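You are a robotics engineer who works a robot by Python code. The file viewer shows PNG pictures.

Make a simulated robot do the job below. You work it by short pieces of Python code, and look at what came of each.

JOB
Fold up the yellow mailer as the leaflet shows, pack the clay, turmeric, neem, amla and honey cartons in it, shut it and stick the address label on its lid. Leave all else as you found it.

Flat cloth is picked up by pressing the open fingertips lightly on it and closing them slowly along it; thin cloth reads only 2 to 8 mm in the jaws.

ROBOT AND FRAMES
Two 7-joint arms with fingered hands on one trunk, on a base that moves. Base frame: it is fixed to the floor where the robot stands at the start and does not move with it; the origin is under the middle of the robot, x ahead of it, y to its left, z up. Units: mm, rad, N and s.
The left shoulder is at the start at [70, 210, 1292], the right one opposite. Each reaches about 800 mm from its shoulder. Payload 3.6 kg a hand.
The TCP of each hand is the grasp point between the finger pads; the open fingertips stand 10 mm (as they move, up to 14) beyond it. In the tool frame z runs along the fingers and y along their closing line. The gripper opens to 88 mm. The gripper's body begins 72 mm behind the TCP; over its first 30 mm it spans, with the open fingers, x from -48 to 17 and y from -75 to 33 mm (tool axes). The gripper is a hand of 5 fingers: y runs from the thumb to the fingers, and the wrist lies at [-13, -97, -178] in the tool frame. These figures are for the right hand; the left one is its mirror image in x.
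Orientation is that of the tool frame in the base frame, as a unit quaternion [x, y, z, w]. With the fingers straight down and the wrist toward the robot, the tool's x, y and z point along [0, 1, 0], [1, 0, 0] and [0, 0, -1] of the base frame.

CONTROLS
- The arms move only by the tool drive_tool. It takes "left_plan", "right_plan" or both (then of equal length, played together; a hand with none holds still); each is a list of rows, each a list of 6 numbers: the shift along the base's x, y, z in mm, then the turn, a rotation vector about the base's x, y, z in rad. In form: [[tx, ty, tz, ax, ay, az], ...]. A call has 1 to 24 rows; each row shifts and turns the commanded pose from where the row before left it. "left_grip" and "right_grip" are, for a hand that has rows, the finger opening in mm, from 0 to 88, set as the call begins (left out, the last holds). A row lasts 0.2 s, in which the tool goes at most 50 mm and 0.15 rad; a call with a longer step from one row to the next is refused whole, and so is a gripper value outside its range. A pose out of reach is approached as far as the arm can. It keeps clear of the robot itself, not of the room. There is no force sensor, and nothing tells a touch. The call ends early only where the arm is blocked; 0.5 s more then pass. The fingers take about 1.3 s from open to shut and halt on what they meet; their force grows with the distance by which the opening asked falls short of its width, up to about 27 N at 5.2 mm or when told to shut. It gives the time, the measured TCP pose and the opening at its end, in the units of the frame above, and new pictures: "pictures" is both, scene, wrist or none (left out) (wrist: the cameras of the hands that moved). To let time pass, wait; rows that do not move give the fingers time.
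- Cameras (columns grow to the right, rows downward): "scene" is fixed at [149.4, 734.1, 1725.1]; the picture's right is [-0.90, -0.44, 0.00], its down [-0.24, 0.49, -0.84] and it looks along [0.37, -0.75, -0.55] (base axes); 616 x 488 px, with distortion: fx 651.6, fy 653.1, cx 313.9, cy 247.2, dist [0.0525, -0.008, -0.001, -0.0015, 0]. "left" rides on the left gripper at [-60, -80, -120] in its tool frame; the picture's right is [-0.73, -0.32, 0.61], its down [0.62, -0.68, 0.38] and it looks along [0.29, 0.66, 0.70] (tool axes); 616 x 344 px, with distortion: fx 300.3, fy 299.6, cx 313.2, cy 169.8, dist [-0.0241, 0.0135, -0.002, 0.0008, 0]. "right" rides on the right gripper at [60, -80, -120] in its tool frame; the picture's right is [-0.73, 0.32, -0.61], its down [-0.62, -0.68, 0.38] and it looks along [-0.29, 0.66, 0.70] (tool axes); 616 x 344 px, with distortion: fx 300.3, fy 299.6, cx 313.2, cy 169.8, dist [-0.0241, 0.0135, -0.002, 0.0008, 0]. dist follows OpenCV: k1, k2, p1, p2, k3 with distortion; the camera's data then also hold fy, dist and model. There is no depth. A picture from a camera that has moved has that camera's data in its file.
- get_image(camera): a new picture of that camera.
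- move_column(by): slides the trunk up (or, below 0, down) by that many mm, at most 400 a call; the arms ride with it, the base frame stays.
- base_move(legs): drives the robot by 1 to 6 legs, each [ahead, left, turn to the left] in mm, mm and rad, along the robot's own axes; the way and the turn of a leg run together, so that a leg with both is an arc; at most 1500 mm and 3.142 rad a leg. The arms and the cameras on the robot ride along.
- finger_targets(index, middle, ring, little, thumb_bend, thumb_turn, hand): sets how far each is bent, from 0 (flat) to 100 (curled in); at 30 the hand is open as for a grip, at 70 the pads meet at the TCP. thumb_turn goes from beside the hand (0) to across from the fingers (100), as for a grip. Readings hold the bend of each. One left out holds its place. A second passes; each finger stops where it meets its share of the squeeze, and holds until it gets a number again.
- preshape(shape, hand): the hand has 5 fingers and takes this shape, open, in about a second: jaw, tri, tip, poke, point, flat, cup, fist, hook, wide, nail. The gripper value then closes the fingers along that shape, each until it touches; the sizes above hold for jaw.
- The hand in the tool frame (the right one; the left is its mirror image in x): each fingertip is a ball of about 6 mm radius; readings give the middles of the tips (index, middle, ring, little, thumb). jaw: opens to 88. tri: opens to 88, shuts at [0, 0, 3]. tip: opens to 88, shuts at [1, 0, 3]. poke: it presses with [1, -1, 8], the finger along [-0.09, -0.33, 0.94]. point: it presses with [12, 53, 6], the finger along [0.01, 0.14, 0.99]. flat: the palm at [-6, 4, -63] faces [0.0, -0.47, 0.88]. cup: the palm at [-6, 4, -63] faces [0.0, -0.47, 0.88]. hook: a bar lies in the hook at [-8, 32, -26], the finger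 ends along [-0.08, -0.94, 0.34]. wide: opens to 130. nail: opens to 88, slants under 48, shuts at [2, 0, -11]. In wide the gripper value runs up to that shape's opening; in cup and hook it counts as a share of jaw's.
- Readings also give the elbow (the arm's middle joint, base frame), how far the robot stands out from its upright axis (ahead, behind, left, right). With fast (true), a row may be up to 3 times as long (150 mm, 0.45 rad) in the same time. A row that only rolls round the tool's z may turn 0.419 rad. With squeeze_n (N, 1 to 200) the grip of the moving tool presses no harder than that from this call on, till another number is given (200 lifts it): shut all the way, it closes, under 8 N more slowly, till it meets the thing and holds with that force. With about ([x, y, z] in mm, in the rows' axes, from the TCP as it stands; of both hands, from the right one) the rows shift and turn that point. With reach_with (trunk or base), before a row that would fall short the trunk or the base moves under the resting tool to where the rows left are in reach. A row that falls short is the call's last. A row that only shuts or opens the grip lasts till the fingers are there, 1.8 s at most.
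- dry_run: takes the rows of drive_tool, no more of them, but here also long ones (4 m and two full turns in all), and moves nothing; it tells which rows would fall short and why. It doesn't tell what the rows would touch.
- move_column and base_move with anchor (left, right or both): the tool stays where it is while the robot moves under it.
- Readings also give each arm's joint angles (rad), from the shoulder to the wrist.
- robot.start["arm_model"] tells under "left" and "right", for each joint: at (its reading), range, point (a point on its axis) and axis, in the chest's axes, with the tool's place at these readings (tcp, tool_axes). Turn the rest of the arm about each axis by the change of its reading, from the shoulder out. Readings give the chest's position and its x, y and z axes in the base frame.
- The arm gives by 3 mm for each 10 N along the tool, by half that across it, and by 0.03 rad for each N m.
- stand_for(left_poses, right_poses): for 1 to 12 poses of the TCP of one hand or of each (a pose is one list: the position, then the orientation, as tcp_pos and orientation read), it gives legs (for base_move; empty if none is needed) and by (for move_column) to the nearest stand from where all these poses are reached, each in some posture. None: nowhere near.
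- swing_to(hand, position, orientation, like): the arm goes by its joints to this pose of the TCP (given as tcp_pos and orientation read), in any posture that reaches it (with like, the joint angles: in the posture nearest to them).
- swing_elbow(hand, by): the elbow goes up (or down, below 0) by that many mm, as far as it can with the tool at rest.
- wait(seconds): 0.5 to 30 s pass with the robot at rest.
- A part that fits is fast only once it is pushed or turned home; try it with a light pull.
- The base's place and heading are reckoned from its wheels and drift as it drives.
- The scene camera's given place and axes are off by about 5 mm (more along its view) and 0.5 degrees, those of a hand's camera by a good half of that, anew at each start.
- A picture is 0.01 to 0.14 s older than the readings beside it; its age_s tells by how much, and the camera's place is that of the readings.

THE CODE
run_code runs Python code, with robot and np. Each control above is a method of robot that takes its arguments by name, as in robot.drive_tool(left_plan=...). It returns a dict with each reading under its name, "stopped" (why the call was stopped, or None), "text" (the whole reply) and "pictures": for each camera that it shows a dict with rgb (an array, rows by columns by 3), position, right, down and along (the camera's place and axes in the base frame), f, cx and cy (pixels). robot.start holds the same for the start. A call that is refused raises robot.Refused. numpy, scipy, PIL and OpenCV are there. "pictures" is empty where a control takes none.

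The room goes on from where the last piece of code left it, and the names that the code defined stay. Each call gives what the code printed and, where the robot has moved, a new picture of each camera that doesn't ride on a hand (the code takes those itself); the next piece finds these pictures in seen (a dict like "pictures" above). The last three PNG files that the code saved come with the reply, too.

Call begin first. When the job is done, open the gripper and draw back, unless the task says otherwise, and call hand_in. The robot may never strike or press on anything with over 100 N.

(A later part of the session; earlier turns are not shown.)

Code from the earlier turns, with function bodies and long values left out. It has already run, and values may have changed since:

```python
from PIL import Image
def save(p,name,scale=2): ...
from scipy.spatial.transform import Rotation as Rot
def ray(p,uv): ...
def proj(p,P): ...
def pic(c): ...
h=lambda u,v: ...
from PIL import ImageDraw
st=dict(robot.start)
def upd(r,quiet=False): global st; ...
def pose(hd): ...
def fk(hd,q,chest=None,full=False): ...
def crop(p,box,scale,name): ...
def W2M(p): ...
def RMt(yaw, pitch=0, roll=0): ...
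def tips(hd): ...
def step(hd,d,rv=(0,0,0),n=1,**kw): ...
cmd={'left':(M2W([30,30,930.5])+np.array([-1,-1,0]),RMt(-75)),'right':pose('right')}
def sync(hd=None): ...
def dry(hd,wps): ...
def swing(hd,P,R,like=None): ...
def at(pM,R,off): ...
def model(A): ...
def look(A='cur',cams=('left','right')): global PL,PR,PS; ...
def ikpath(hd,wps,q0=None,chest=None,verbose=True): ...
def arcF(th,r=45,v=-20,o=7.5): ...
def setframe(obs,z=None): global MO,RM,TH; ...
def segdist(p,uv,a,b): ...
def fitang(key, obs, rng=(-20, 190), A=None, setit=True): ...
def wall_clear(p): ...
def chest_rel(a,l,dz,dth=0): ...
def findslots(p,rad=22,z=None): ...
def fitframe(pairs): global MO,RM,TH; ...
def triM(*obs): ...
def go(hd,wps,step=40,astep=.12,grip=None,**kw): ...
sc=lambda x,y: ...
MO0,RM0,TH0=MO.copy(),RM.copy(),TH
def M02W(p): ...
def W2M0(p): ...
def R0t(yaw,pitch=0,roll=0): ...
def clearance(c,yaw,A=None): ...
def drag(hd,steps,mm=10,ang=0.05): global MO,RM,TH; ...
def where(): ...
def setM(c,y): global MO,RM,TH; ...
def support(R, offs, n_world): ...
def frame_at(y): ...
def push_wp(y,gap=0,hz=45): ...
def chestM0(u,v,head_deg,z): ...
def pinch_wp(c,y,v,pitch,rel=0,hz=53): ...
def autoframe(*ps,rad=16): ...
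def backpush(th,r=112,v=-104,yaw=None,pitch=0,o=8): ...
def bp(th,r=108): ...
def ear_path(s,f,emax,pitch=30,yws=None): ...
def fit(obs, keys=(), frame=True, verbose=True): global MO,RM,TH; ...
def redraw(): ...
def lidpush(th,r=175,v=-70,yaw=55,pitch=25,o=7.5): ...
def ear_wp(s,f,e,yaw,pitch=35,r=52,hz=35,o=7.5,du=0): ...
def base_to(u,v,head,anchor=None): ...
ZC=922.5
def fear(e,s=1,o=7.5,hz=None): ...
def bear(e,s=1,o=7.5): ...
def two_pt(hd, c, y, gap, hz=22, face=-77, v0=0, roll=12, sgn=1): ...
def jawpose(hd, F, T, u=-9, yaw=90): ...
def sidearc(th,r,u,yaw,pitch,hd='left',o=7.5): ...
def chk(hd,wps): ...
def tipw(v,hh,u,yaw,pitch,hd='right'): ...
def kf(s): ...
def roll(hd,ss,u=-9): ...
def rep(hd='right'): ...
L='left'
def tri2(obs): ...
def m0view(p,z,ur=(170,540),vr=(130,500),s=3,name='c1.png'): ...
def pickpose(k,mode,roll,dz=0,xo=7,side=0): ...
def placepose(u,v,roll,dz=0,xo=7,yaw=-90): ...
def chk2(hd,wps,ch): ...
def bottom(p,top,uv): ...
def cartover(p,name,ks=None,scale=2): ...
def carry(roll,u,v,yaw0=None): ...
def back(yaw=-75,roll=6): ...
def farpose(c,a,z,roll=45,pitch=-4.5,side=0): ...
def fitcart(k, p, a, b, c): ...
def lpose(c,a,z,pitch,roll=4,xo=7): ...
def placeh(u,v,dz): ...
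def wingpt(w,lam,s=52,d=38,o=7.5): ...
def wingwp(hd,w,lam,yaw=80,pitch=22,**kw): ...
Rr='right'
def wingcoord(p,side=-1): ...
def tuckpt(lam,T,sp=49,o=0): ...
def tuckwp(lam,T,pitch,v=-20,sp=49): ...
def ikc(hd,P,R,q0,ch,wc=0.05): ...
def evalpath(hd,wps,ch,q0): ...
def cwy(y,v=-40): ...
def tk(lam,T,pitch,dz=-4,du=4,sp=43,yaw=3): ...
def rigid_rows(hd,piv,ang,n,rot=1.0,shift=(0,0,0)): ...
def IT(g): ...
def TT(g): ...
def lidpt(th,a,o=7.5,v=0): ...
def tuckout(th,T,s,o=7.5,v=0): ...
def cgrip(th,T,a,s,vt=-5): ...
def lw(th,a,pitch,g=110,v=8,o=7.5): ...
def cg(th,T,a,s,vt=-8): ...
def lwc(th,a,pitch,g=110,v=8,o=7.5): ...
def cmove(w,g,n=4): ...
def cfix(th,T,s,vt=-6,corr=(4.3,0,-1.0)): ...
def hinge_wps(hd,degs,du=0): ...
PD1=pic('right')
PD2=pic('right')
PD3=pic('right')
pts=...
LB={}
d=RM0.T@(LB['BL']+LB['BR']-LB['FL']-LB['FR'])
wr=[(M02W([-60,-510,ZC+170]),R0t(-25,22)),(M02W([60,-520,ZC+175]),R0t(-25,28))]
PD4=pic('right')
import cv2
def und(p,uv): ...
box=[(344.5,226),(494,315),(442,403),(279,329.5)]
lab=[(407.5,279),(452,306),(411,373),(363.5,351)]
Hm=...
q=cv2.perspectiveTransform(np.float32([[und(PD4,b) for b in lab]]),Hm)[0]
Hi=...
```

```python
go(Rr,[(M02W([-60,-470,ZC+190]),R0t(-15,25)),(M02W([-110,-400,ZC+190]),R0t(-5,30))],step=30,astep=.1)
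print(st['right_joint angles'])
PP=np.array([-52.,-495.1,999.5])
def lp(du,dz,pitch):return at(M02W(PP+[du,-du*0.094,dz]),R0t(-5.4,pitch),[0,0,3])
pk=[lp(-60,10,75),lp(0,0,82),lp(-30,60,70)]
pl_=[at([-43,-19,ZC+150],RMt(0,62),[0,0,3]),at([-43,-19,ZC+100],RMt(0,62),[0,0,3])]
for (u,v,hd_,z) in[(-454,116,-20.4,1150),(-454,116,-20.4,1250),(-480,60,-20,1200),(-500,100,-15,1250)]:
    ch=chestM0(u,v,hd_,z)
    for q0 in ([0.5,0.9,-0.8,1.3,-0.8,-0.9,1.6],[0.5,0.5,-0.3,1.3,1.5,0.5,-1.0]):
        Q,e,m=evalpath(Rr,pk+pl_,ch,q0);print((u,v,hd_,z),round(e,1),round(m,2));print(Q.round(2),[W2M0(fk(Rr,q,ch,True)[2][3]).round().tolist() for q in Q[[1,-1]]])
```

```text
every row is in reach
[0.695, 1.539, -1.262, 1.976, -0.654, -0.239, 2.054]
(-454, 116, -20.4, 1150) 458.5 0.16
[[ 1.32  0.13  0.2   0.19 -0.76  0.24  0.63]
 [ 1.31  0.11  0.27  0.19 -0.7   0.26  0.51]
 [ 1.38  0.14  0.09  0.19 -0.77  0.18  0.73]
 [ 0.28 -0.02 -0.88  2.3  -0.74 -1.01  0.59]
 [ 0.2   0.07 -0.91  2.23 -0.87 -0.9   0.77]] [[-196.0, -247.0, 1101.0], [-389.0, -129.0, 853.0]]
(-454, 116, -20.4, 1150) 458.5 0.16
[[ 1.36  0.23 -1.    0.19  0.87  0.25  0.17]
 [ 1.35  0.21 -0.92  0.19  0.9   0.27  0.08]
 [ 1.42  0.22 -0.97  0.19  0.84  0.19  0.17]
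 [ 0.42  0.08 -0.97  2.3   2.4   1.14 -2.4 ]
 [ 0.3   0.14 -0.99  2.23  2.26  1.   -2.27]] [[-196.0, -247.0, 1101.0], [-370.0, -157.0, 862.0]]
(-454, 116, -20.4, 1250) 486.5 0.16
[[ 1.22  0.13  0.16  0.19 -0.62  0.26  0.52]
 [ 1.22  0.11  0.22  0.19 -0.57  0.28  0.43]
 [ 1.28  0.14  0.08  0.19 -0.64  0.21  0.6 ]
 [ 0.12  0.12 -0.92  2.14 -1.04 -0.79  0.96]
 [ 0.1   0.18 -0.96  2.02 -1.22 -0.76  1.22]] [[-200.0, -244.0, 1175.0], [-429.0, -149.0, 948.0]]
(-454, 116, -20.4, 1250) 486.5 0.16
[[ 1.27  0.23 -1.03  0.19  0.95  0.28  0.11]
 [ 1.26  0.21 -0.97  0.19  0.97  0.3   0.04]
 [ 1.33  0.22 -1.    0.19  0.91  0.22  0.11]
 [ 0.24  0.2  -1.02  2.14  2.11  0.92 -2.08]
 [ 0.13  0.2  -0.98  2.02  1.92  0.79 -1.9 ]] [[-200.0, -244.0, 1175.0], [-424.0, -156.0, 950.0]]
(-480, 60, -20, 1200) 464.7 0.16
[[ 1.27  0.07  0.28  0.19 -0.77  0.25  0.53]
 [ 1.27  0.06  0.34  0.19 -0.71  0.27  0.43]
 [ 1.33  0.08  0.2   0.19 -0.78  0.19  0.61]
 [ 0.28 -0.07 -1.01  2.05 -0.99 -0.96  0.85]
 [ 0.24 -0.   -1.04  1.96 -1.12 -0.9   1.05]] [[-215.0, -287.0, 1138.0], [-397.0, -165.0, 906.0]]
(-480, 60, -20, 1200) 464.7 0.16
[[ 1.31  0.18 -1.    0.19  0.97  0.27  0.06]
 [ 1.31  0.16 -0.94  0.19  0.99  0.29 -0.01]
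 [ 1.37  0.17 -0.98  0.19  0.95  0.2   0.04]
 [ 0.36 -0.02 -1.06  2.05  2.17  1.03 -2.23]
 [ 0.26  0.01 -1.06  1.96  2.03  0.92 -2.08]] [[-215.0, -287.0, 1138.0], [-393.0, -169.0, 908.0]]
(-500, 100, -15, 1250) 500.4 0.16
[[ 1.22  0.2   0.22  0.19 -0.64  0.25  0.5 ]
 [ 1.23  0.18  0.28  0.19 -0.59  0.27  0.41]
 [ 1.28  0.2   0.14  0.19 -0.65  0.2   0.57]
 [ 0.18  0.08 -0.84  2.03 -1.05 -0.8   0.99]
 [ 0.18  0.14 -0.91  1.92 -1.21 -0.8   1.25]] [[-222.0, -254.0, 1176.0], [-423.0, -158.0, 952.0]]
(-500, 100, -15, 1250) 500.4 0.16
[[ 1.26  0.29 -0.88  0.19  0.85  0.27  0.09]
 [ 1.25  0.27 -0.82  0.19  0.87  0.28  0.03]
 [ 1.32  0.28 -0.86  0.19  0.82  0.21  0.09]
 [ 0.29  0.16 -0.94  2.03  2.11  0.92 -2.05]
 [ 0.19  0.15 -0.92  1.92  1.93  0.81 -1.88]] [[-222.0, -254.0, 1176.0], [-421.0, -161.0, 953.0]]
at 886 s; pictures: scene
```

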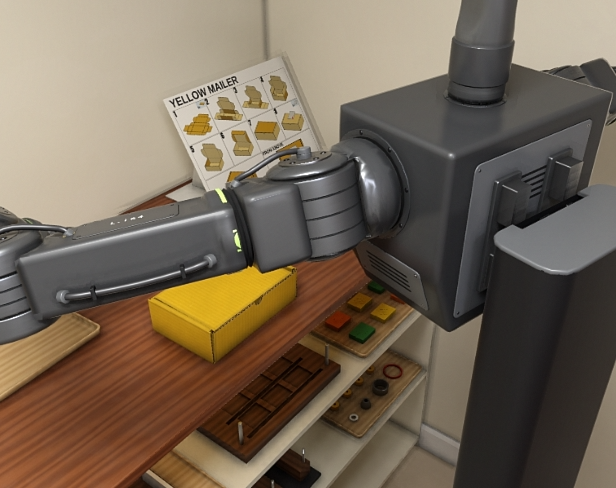

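```python
def atW(pW,R,off):return (np.array(pW,float)-R@np.array(off,float),R)
def lp(du,dz,pitch):return atW(M02W(PP+[du,-du*0.094,dz]),R0t(-5.4,pitch),[0,0,3])
pk=[lp(-60,10,75),lp(0,0,82),lp(-30,60,70)]
for (u,v,hd_,z) in[(-454,116,-20.4,1150),(-454,116,-20.4,1250),(-480,60,-20,1250)]:
    ch=chestM0(u,v,hd_,z)
    for q0 in ([0.5,0.9,-0.8,1.3,-0.8,-0.9,1.6],):
        Q,e,m=evalpath(Rr,pk+pl_,ch,q0);print((u,v,hd_,z),round(e,1),round(m,2));print(Q.round(2),[W2M0(fk(Rr,q,ch,True)[2][3]).round().tolist() for q in Q[[0,1,-1]]])
print(st['right_joint angles'],W2M0(st['right_elbow']).round(),W2M0(pose(L)[0]).round())
```

```text
(-454, 116, -20.4, 1150) 38.9 0.01
[[ 0.93  1.55 -1.54  1.77 -1.59 -0.97  2.99]
 [ 1.06  1.32 -1.67  1.55 -1.57 -1.08  2.99]
 [ 1.23  1.58 -1.61  1.81 -1.53 -0.66  2.99]
 [ 0.34  0.03 -0.92  2.3  -0.74 -1.07  0.66]
 [ 0.2   0.07 -0.91  2.23 -0.87 -0.91  0.77]] [[-544.0, -399.0, 1131.0], [-481.0, -406.0, 1099.0], [-388.0, -130.0, 853.0]]
(-454, 116, -20.4, 1250) 53.2 0.01
[[ 1.07  1.34 -1.96  1.54 -1.58 -1.24  2.99]
 [ 0.91  1.14 -1.72  1.32 -1.57 -1.26  2.99]
 [ 1.1   1.43 -1.76  1.64 -1.58 -0.94  2.99]
 [ 0.23  0.19 -1.01  2.14 -1.03 -0.91  1.06]
 [ 0.11  0.19 -0.97  2.02 -1.22 -0.77  1.23]] [[-491.0, -404.0, 1196.0], [-444.0, -394.0, 1153.0], [-427.0, -152.0, 949.0]]
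(-480, 60, -20, 1250) 22.6 0.01
[[ 1.08  1.29 -1.97  1.59 -1.6  -1.25  2.99]
 [ 0.95  1.07 -1.79  1.34 -1.58 -1.3   2.99]
 [ 1.08  1.38 -1.73  1.69 -1.6  -0.93  2.99]
 [ 0.29  0.03 -1.08  1.96 -1.1  -0.95  1.08]
 [ 0.2   0.04 -1.07  1.85 -1.27 -0.86  1.26]] [[-499.0, -460.0, 1189.0], [-447.0, -446.0, 1147.0], [-411.0, -172.0, 953.0]]
[0.695, 1.539, -1.262, 1.976, -0.654, -0.239, 2.054] [-540. -405. 1370.] [ 123.  256. 1113.]
at 886 s; pictures: none, as the robot has not moved
```

```python
mid=[atW(M02W([-90,-400,ZC+170]),R0t(-5,65),[0,0,3]),atW(M02W([-50,-200,ZC+170]),R0t(-5,62),[0,0,3])]
for (u,v,hd_,z) in[(-454,116,-20.4,1200),(-454,116,-20.4,1280),(-490,70,-20,1230)]:
    ch=chestM0(u,v,hd_,z)
    for q0 in ([0.6,1.2,-0.9,1.5,1.5,1.0,0.0],):
        Q,e,m=evalpath(Rr,pk+mid+pl_,ch,q0);print((u,v,hd_,z),round(e,1),round(m,2));print(Q.round(2),[W2M0(fk(Rr,q,ch,True)[2][3]).round().tolist() for q in Q[[0,1,-1]]])
```

```text
(-454, 116, -20.4, 1200) 0.1 0.04
[[-0.12  1.27 -0.34  1.52  1.01  0.87  0.25]
 [ 0.19  0.9  -0.29  1.24  0.52  0.82  0.48]
 [-0.14  1.13  0.03  1.61  0.6   0.45  0.56]
 [-0.34  1.    0.32  2.06  0.52  0.03  0.54]
 [-0.03  0.51 -0.17  2.47 -0.03 -0.61  0.53]
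 [ 0.18  0.06 -0.9   2.23 -0.87 -0.89  0.75]
 [ 0.14  0.14 -0.94  2.14 -1.04 -0.82  0.98]] [[-550.0, -380.0, 1099.0], [-486.0, -346.0, 1014.0], [-413.0, -141.0, 899.0]]
(-454, 116, -20.4, 1280) 0.1 0.2
[[ 0.    1.03 -0.4   1.25  0.72  0.94  0.38]
 [ 0.28  0.68 -0.22  0.87  0.21  1.04  0.61]
 [-0.05  0.92 -0.03  1.42  0.27  0.58  0.69]
 [-0.31  0.85  0.18  1.92  0.19  0.2   0.69]
 [-0.2   0.45 -0.18  2.31 -0.25 -0.31  0.63]
 [ 0.08  0.14 -0.92  2.07 -1.15 -0.74  1.1 ]
 [ 0.09  0.2  -0.97  1.94 -1.34 -0.75  1.37]] [[-527.0, -353.0, 1113.0], [-440.0, -312.0, 1056.0], [-435.0, -152.0, 978.0]]
(-490, 70, -20, 1230) 0.1 0.16
[[ 0.02  1.16 -0.49  1.55  1.04  0.82  0.08]
 [ 0.23  0.81 -0.38  1.24  0.57  0.81  0.33]
 [-0.03  1.02 -0.12  1.66  0.72  0.39  0.3 ]
 [-0.16  0.79  0.13  2.08  0.6  -0.09  0.24]
 [ 0.01  0.34 -0.34  2.36 -0.25 -0.58  0.52]
 [ 0.27 -0.01 -1.    1.99 -1.03 -0.9   0.97]
 [ 0.24  0.04 -1.04  1.88 -1.18 -0.86  1.18]] [[-564.0, -417.0, 1095.0], [-498.0, -376.0, 1023.0], [-410.0, -167.0, 936.0]]
at 886 s; pictures: none, as the robot has not moved
```

```python
go(Rr,[(M02W([-130,-350,ZC+230]),R0t(-5,40))],step=30,astep=.1)
r=upd(robot.move_column(by=-105,anchor='both'));print(r['stopped'],st['chest position']);sync()
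W0=atW(M02W([-110,-400,ZC+200]),R0t(-5.4,68),[0,0,3])
q,e=ikc(Rr,*W0,np.array([-0.1,1.0,-0.2,1.7,0.6,0.4,0.4]),None);print(q.round(2),e,st['right_joint angles'])
r=swing(Rr,*W0,like=q);print(r['stopped'],st['right_joint angles'],W2M0(st['right_elbow']).round())
upd(robot.preshape(shape='tri',hand=Rr))
for g in (30,0,30):
    step(Rr,[0,0,0],n=2,grip=g,squeeze_n=200);print(g,st['right_grip_width'],st['right_fingertips'])
chk(Rr,pk);dry(Rr,pk)
look(None,cams=('right',))
```

```text
every row is in reach
right off cmd by (M) [-3.6  0.8  1.8] 0.01
None [251.5, 44.6, 1285.6]
[-0.42  0.88  0.28  1.99  0.45  0.23  0.48] 0.043100036356869896 [0.726, 1.834, -1.07, 2.368, -0.438, -0.36, 2.014]
None [-0.485, 1.0, 0.243, 2.0, 0.909, 0.312, 0.079] [-601. -333. 1133.]
30 28.3 [[7.7, 19.5, 3.8], [-6.6, 21.3, 3.2], [-20.8, -5.8, -46.2], [-32.0, -6.5, -52.0], [0.0, -21.7, 2.8]]
0 0.0 [[8.4, -0.7, 3.2], [-7.1, 0.9, 2.2], [-20.6, -6.0, -48.8], [-30.4, -6.5, -54.6], [-0.2, 2.5, 0.4]]
30 28.9 [[6.6, 21.0, 4.2], [-7.7, 21.4, 3.0], [-20.7, -6.2, -46.6], [-31.1, -6.7, -53.3], [-0.3, -21.9, 3.0]]
[-0.03  0.93 -0.24  1.23  0.52  0.9   0.48] 0.0 0.0 elb [-538. -419. 1098.] wr [-310. -545.  963.] wall 268 142
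[ 0.32  0.73 -0.39  0.83  0.38  1.09  0.54] 0.0 0.0 elb [-450. -396. 1073.] wr [-243. -545.  929.] wall 291 142
[-0.03  1.02 -0.18  1.4   0.53  0.64  0.51] 0.0 0.0 elb [-539. -436. 1121.] wr [-284. -545. 1030.] wall 251 142
every row is in reach
at 898 s; pictures: scene, right.png
```

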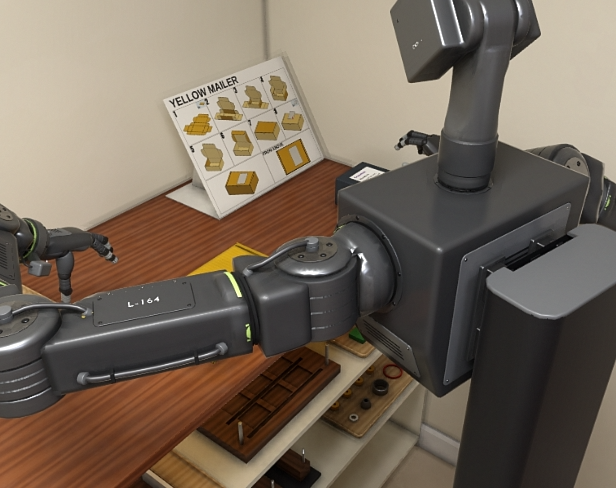

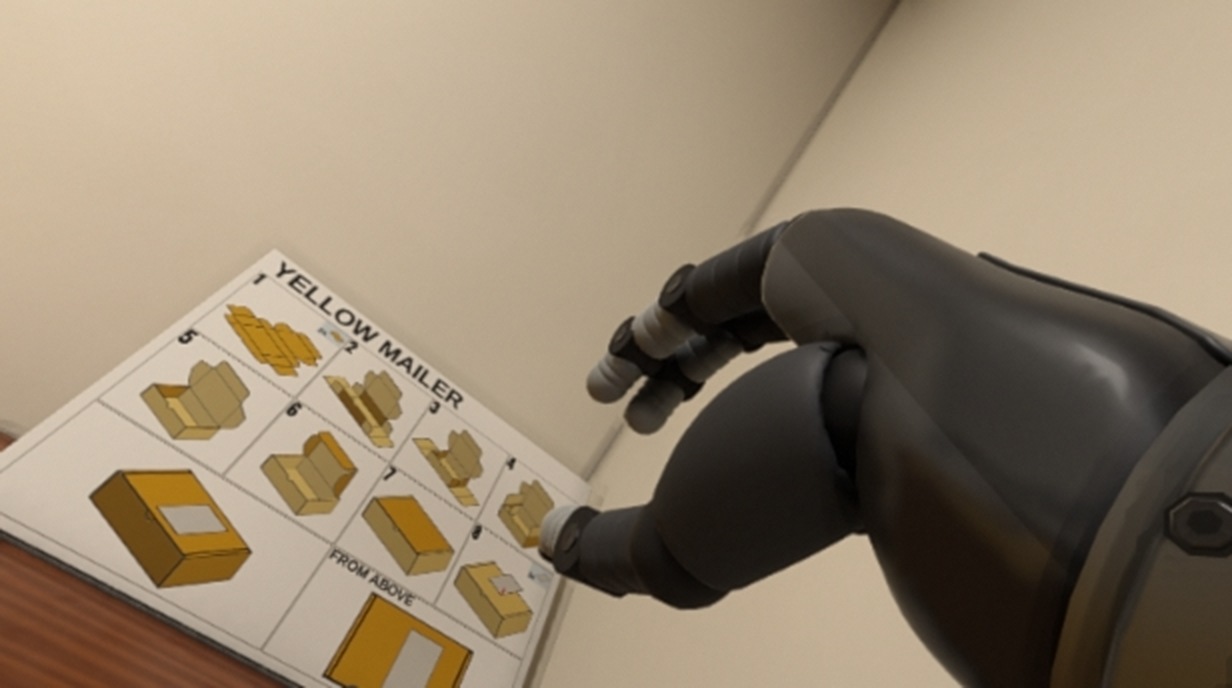

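```python
wps=[atW(M02W([-135,-480,ZC+130]),R0t(-5.4,72),[0,0,3]),lp(-70,12,76),lp(-48,2,80)]
chk(Rr,wps);go(Rr,wps,step=20,astep=.08)
def tips0(hd):return np.array([W2M0(t) for t in tips(hd)])
print(tips0(Rr).round(1),W2M0(pose(Rr)[0]).round(1),RM0.T@(pose(Rr)[0]-cmd[Rr][0]))
PR=pic('right')
def ovW(p,polys,name,pts=()):
    im=Image.fromarray(p['rgb']).resize((p['rgb'].shape[1]*2,p['rgb'].shape[0]*2),Image.LANCZOS);d=ImageDraw.Draw(im,'RGBA')
    for pl in polys:
        for i in range(len(pl)):
            uv=proj(p,np.linspace(pl[i],pl[(i+1)%len(pl)],8))
            for a,b in zip(uv[:-1],uv[1:]):
                if a[0]>-5e3 and b[0]>-5e3:d.line([tuple((a+.5)*2),tuple((b+.5)*2)],fill=(0,80,255,200))
    for x in pts:
        a=(proj(p,x)[0]+.5)*2;d.ellipse([a[0]-3,a[1]-3,a[0]+3,a[1]+3],fill=(255,0,0,255))
    im.save(name)
LP=[LB[k] for k in('FL','FR','BR','BL')]
ovW(PR,[LP,[LB['lipL'],LB['lipR']]],'right.png',[tips(Rr)[0],tips(Rr)[4]])
```

```text
[-0.31  1.08 -0.06  1.51  0.69  0.77  0.39] 0.0 0.0 elb [-582. -436. 1139.] wr [-336. -538. 1016.] wall 251 150
[-0.07  0.94 -0.23  1.24  0.55  0.93  0.46] 0.0 0.0 elb [-545. -420. 1101.] wr [-320. -545.  961.] wall 267 142
[ 0.09  0.85 -0.31  1.07  0.48  1.03  0.49] 0.0 0.0 elb [-509. -409. 1081.] wr [-294. -545.  937.] wall 279 142
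every row is in reach
[[ -94.9 -483.9 1023.4]
 [ -97.3 -498.  1024. ]
 [-151.3 -506.  1005.6]
 [-158.5 -514.1 1006.1]
 [-104.2 -489.9  981.4]] [-103.3 -489.7 1003.5] [-0.326  0.646  1.479]
at 900 s; pictures: scene, right.png
```

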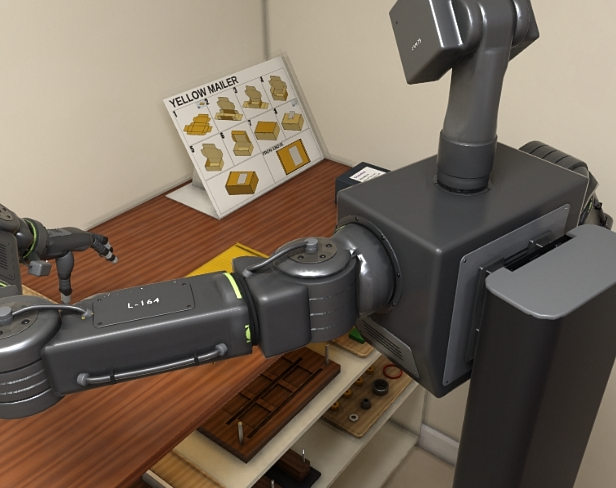

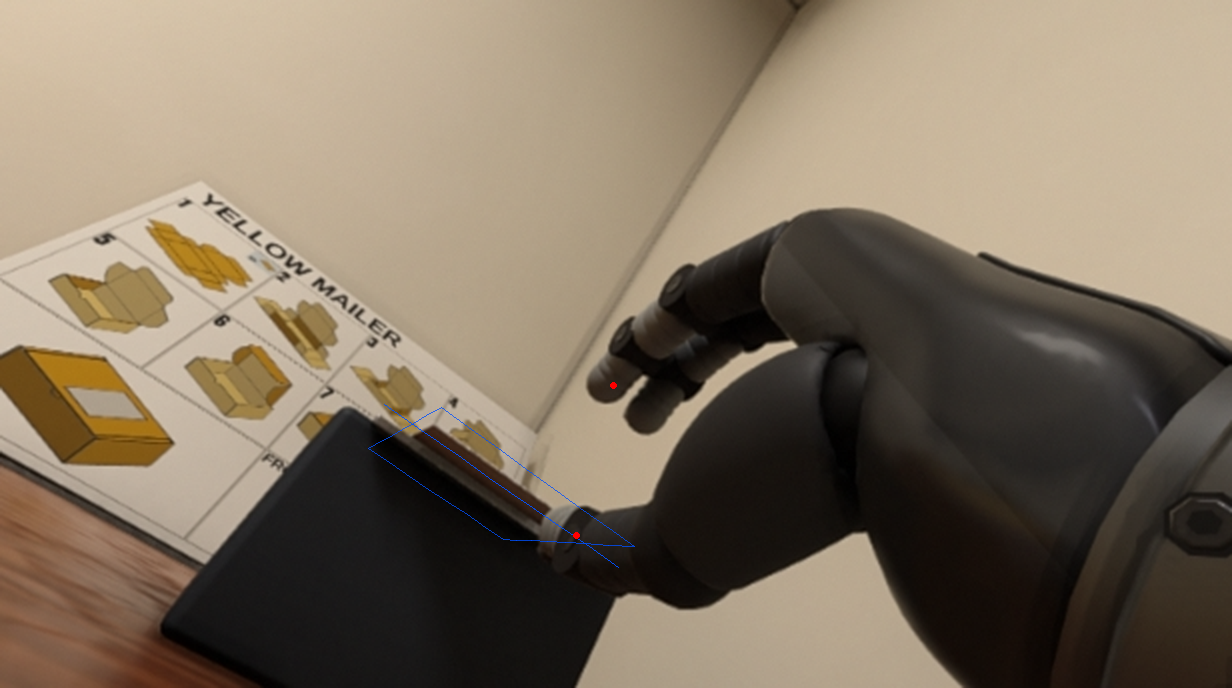

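```python
crop(PR,(160,180,340,310),7,'c.png')
PD5=PR
for k,uv in dict(FL=(433,425),lipL=(378,417)).items():
    o=pts[k]+[(PD5,uv)];X,e=tri2(o);print(k,W2M0(X).round(1),round(float(e),1))
# bundle: solve camera mount offset + points
from scipy.optimize import least_squares
pts2={k:list(v) for k,v in pts.items()}
pts2['FL'].append((PD5,(433,425)));pts2['lipL'].append((PD5,(378,417)));pts2['botFL'].append((PD5,(160,634)))
pts2['topBL'].append((PD4,(144,544)));pts2['BL'].append((PD4,(201,650)))
keys=list(pts2)
def resb(x):
    out=[]
    for i,k in enumerate(keys):
        X=x[6+3*i:9+3*i]
        for p,uv in pts2[k]:
            Rc=np.array([p['right'],p['down'],p['along']]).T;c,d=ray(p,h(*uv))
            c=c+Rc@x[:3];d=Rc@Rot.from_rotvec(x[3:6]/100).as_matrix()@Rc.T@d
            out+=list((X-c)-d*((X-c)@d))
    return np.r_[out,x[:3]/3*0.7,x[3:6]/0.5*0.7]
s=least_squares(resb,np.r_[np.zeros(6),np.concatenate([LB[k] for k in keys])])
print('mount',s.x[:6].round(2),np.abs(s.fun[:-6]).max().round(2))
for i,k in enumerate(keys):print(k,W2M0(s.x[6+3*i:9+3*i]).round(1))
```

```text
FL [ -58.8 -457.3  995.4] 1.4
lipL [ -33.8 -447.8  994.1] 1.1
mount [ 0.88 -1.35  3.02  0.11  0.31 -0.03] 0.49
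FL [ -57.8 -459.2  998.5]
FR [ -66.2 -534.1 1000.3]
BL [  55.1 -470.1  999.3]
BR [  44.7 -544.  1001.9]
lipL [ -33.2 -449.9  997.1]
lipR [ -43.1 -548.3  998.6]
lipLb [ -26.9 -450.2  999.7]
botFL [ -21.2 -442.7  923.5]
topBL [  83.  -452.8  996.4]
at 900 s; pictures: c.png
```

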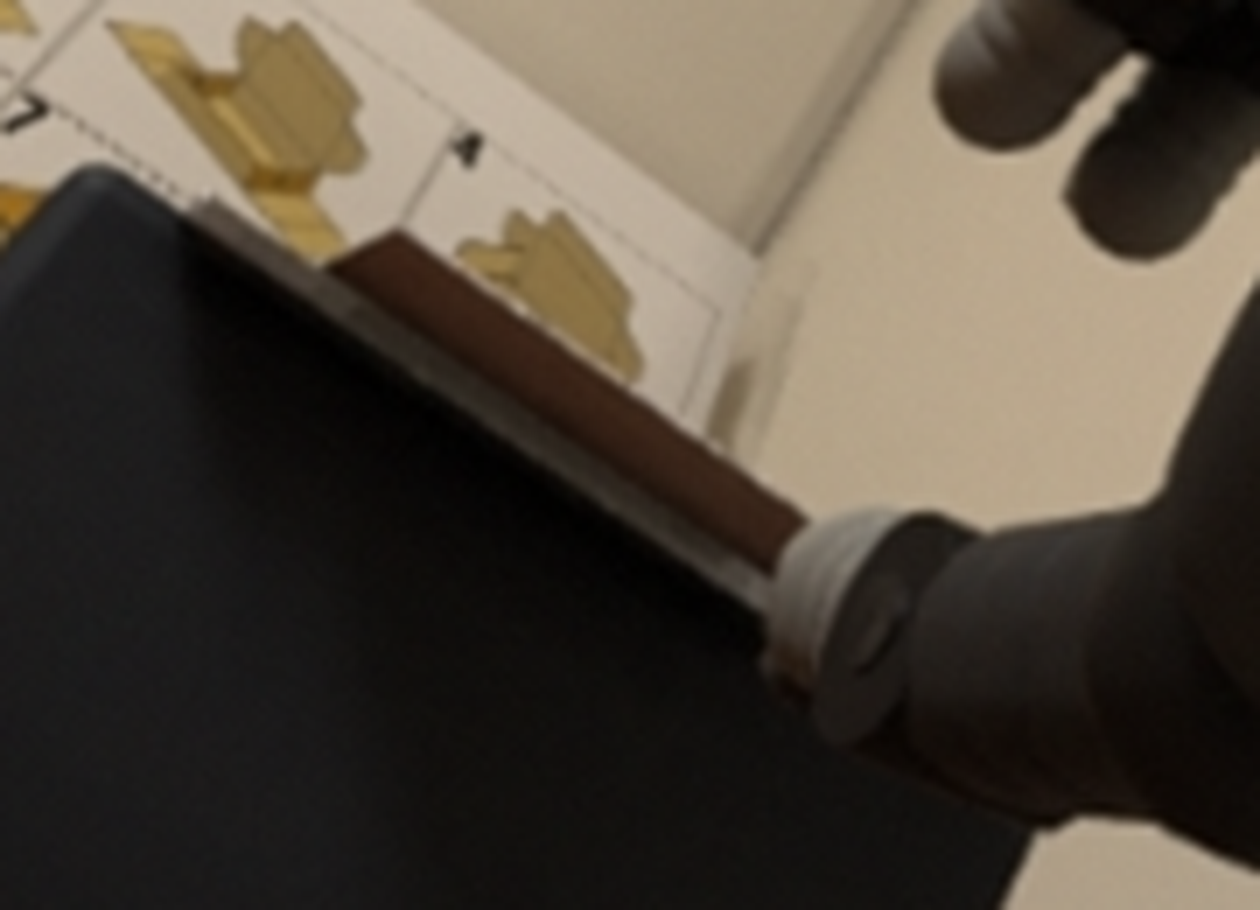

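```python
PP=np.array([-50.,-498.,997.3])
go(Rr,[lp(-20,0,82),lp(0,0,82)],step=8,astep=.04)
print(tips0(Rr).round(1),W2M0(pose(Rr)[0]).round(1),RM0.T@(pose(Rr)[0]-cmd[Rr][0]))
PR=pic('right');save(PR,'right.png')
```

```text
every row is in reach
[[ -45.3 -490.9 1017.1]
 [ -47.7 -505.  1017.7]
 [-100.9 -513.3  997.2]
 [-108.1 -521.5  997.5]
 [ -52.9 -497.1  974.8]] [ -52.9 -496.8  996.9] [ 0.092  0.886 -0.818]
at 902 s; pictures: scene, right.png
```

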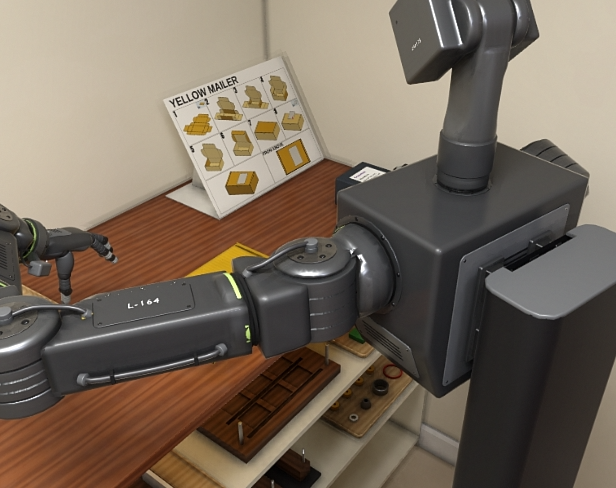

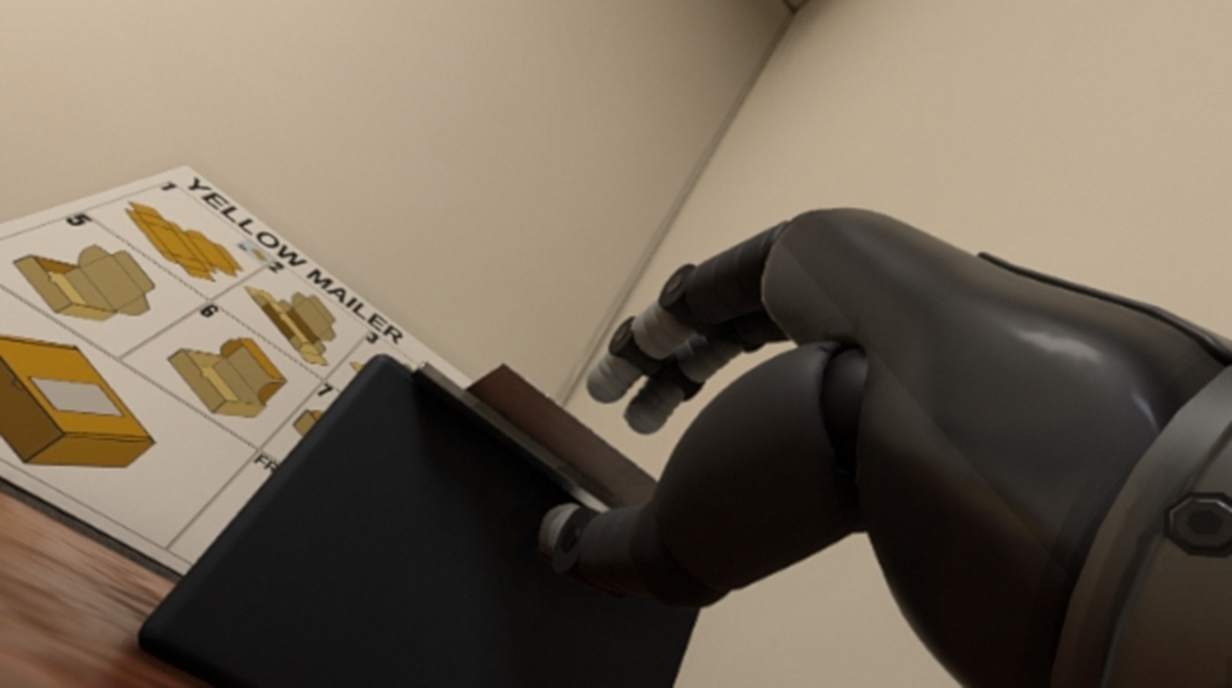

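```python
step(Rr,[0,0,1.5],n=1)
step(Rr,[0,0,0],n=3,grip=0,squeeze_n=10)
upd(robot.wait(seconds=1.0))
print(st['right_grip_width'],st['right_fingertips'],tips0(Rr).round(1),RM0.T@(pose(Rr)[0]-cmd[Rr][0]))
PR=pic('right');save(PR,'right.png');PG0=PR
```

```text
0.0 [[7.8, 2.3, 3.8], [-7.2, 4.3, 2.0], [-21.1, -5.7, -55.7], [-30.8, -4.9, -58.9], [-0.1, -4.9, 1.6]] [[ -47.1 -489.8 1001.4]
 [ -50.  -504.6 1003.6]
 [-109.6 -513.1 1001.4]
 [-113.5 -522.5 1002.6]
 [ -51.  -497.4  994.5]] [1.042 0.489 0.382]
at 906 s; pictures: scene, right.png
```

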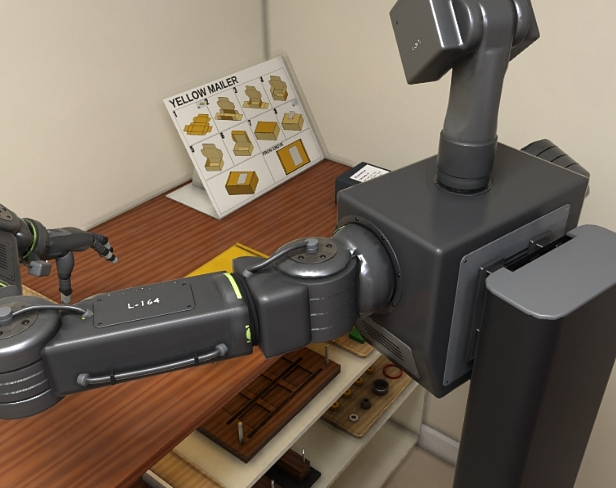

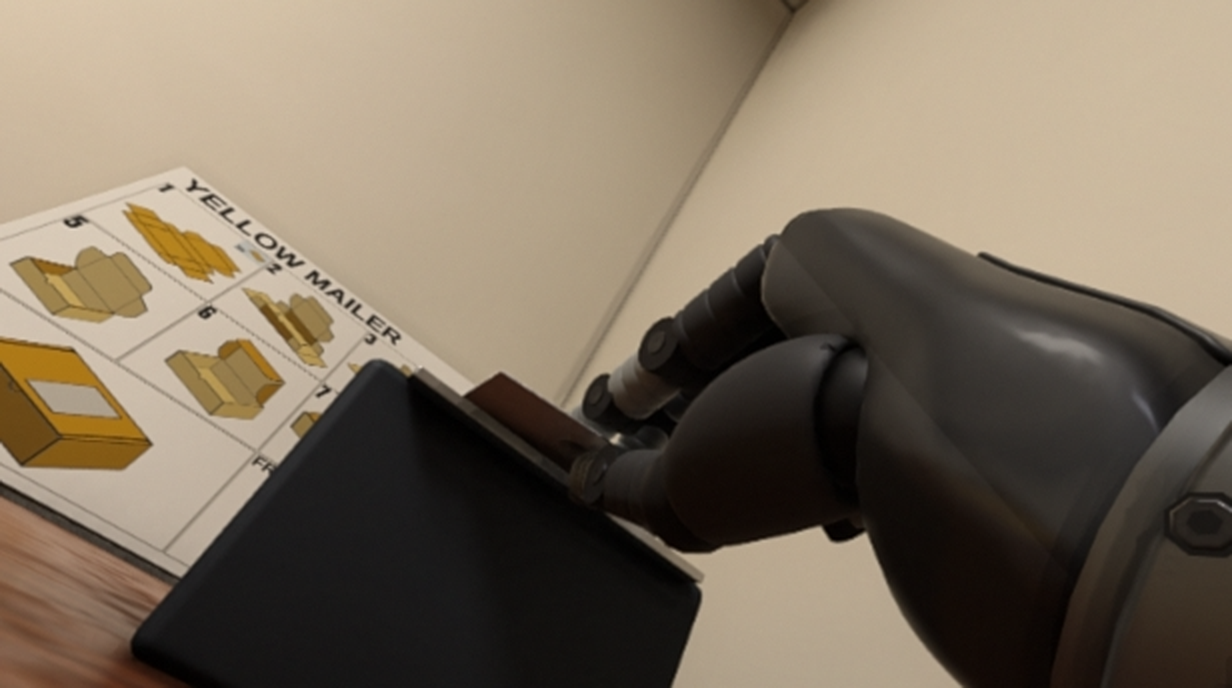

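```python
step(Rr,RM0@np.array([0,0,10.]),n=5)
print(st['right_grip_width'],st['right_fingertips'],RM0.T@(pose(Rr)[0]-cmd[Rr][0]))
PR=pic('right');save(PR,'right.png');PL=pic('left');crop(PL,(280,0,400,70),9,'c.png')
```

```text
0.0 [[7.8, 2.3, 3.8], [-7.4, 3.8, 2.9], [-20.3, -3.7, -54.5], [-30.8, -4.9, -58.9], [-1.6, -4.7, 2.2]] [-1.111  1.758  0.082]
at 907 s; pictures: scene, right.png, c.png
```

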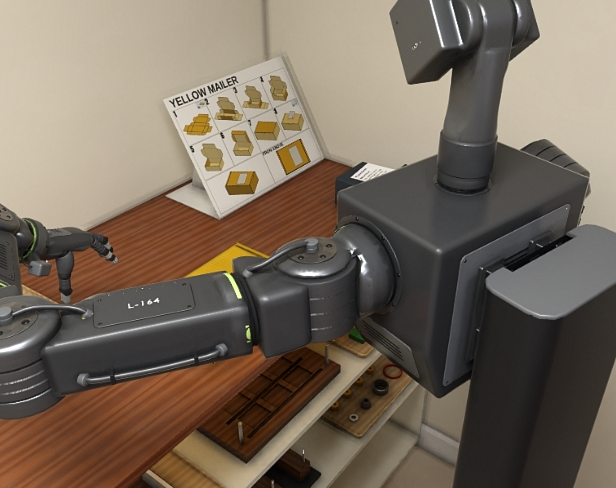

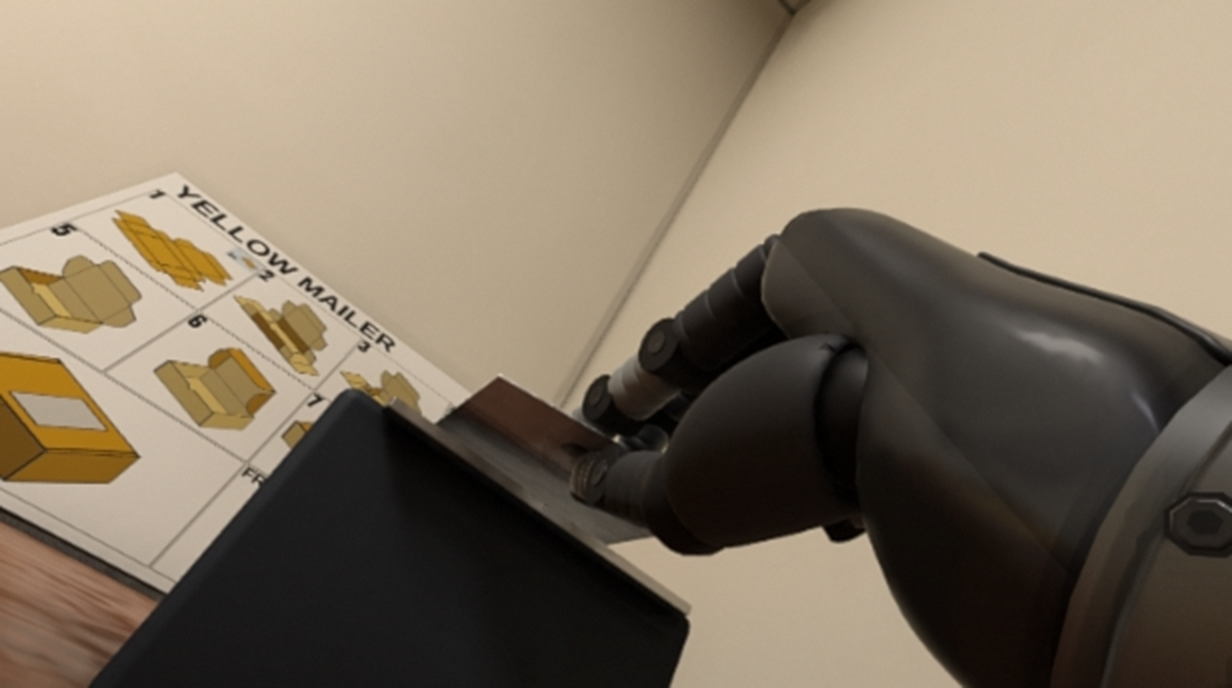

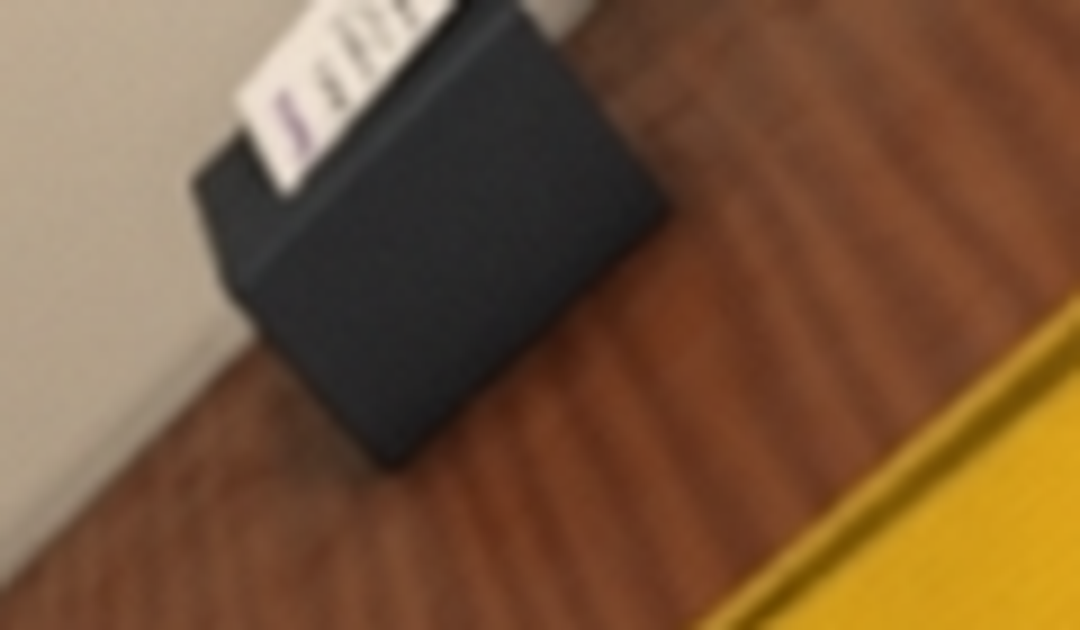

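```python
step(Rr,RM0@np.array([-4,0,25.]),n=5)
step(Rr,RM0@np.array([-15,10,50.]),n=5)
print(st['right_grip_width'],st['right_fingertips'],RM0.T@(pose(Rr)[0]-cmd[Rr][0]))
PR=pic('right');save(PR,'right.png');PL=pic('left');save(PL,'left.png')
```

```text
0.0 [[6.7, 2.8, 2.8], [-7.4, 3.8, 2.9], [-20.3, -3.7, -54.5], [-30.8, -4.9, -58.9], [-1.6, -4.7, 2.2]] [ 0.869  1.838 -1.118]
at 910 s; pictures: scene, right.png, left.png
```

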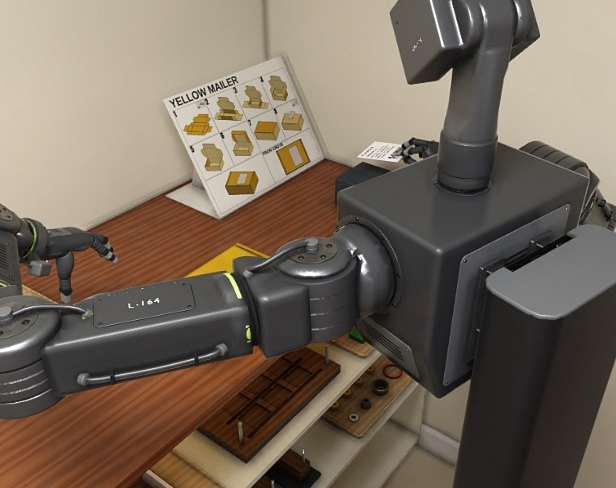

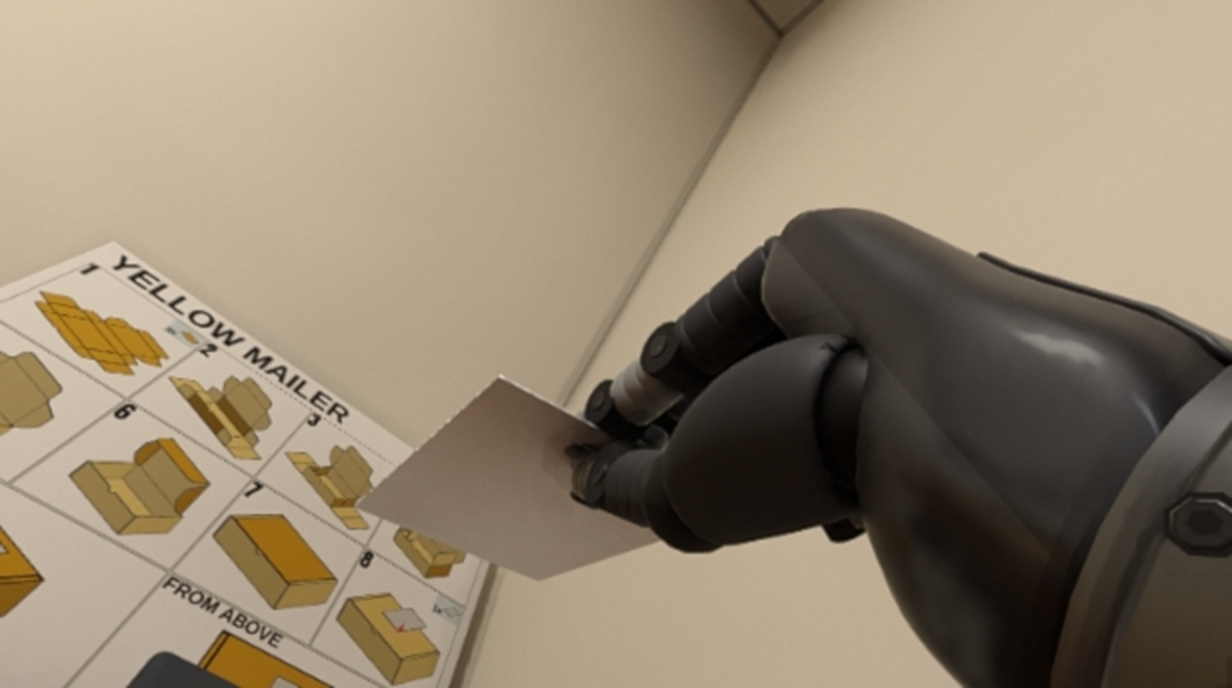

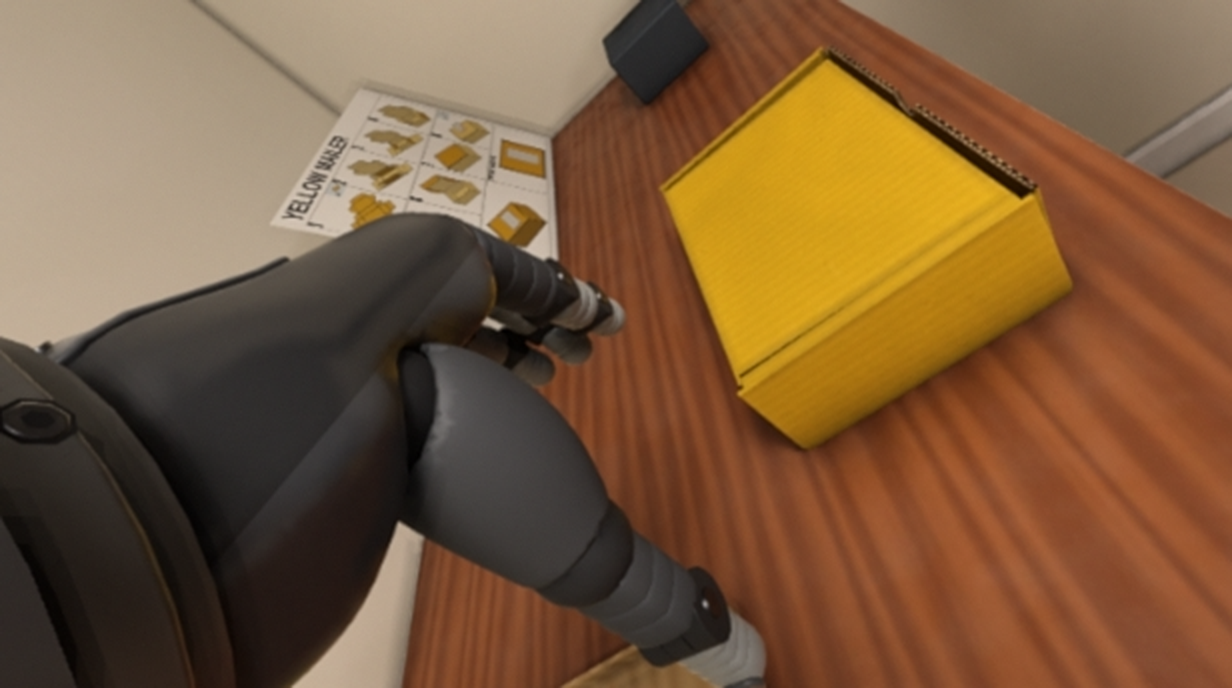

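```python
obs=[(PL,(808,449),(78.5,119.5,-1.5)),(PL,(1072,287),(-78.5,119.5,-1.5)),(PL,(1039,193),(-78.5,119.5,72.5)),(PL,(824,46),(-78.5,-119.5,72.5)),(PL,(662,188),(78.5,-119.5,72.5)),(PL,(740,393),(78.5,119.5,72.5))]
fit(obs,[],True)
MNT=s.x[:6].copy()
def rayc(p,uv,mnt=None):
    c,d=ray(p,h(*uv))
    if mnt is not None:
        Rc=np.array([p['right'],p['down'],p['along']]).T;c=c+Rc@mnt[:3];d=Rc@Rot.from_rotvec(mnt[3:6]/100).as_matrix()@Rc.T@d
    return c,d
LC=dict(FL=[37.6,0,-12],FR=[-37.6,0,-12],BL=[37.6,0,100],BR=[-37.6,0,100])
def labfit(obs,x0=np.zeros(6)):
    P,R=pose(Rr);tp=np.array(st['right_fingertips']);c0=(tp[0]+tp[1])/4+tp[4]/2
    def cor(x,k):return np.array([0,0,3])+x[:3]+Rot.from_rotvec(x[3:]/100).as_matrix()@np.array(LC[k])
    def f(x):
        out=[]
        for p,uv,k,mnt in obs:
            c,d=rayc(p,uv,mnt);X=P+R@cor(x,k);out+=list((X-c)-d*((X-c)@d))
        n=Rot.from_rotvec(x[3:]/100).as_matrix()[:,1]
        return np.r_[out,2*((c0-np.array([0,0,3])-x[:3])@n),0.1*x[:3]]
    s_=least_squares(f,x0);print('res',s_.fun.round(1));print('x',s_.x[:3].round(1),np.degrees(s_.x[3:]/100).round(1))
    return {k:cor(s_.x,k) for k in LC}
LT=labfit([(PR,(501,375),'FL',MNT),(PR,(358,505),'BL',MNT),(PR,(538,580),'BR',MNT)])
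P,R=pose(Rr);print({k:W2M0(P+R@v).round(1).tolist() for k,v in LT.items()})
wps=[atW(M02W([-80,-400,ZC+190]),R0t(-5.4,72),[0,0,3]),atW(M02W([-40,-200,ZC+190]),R0t(-5.4,66),[0,0,3]),at([-45,-19,ZC+175],RMt(0,64),[0,0,3])]
chk(Rr,wps);dry(Rr,wps)
```

```text
res [1.3 2.8 1.8 1.4 1.9 1.2] {}
centre M0 [40.6 29.7] yaw -5.0
res [ 0.1 -0.4 -0.5  0.4  1.2  0.  -0.6 -0.9 -0.1 -0.3 -0.2 -0.  -0.4]
x [-2.5 -0.2 -4.3] [ 1.8 -2.1 -8.7]
{'FL': [-80.4, -449.7, 1079.3], 'FR': [-88.3, -523.6, 1090.9], 'BL': [29.1, -464.2, 1060.8], 'BR': [21.3, -538.1, 1072.5]}
[-0.25  0.88  0.09  1.88  0.63  0.33  0.25] 0.0 0.0 elb [-573. -402. 1092.] wr [-285. -450. 1076.] wall 281 234
[-0.19  0.25 -0.1   2.28  0.21 -0.25  0.04] 0.0 0.0 elb [-537. -241.  988.] wr [-265. -247. 1098.] wall 442 437
[-0.37 -0.37 -0.53  2.12 -0.29 -0.16 -0.23] 0.0 0.0 elb [-533.  -36. 1015.] wr [-250.  -32. 1090.] wall 647 653
every row is in reach
at 910 s; pictures: scene
```

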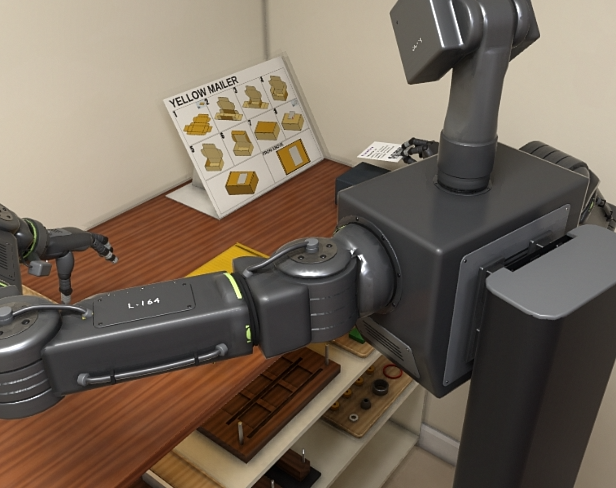

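```python
go(Rr,wps[:2],step=20,astep=.06)
print(st['right_joint angles'],W2M(st['right_elbow']).round(),st['right_fingertips'])
dry(Rr,wps[2:])
go(Rr,wps[2:],step=20,astep=.06)
print(st['right_joint angles'],W2M(st['right_elbow']).round(),st['right_fingertips'],st['chest position'])
look(None,cams=('left','right'))
```

```text
every row is in reach
[-0.204, 0.185, -0.063, 2.286, 0.463, -0.265, -0.246] [-537. -224.  984.] [[8.4, 1.8, 2.7], [-6.4, 4.7, 2.6], [-20.3, -3.7, -54.5], [-30.8, -4.9, -58.9], [-1.6, -4.7, 2.2]]
every row is in reach
every row is in reach
[0.176, 0.216, -1.019, 2.131, -1.143, -0.862, 1.14] [-436. -239.  989.] [[8.4, 1.8, 2.7], [-8.7, 4.3, 3.4], [-20.3, -3.7, -54.5], [-30.8, -4.9, -58.9], [0.0, -4.4, 2.2]] [251.5, 46.6, 1285.3]
at 919 s; pictures: scene, left.png, right.png
```

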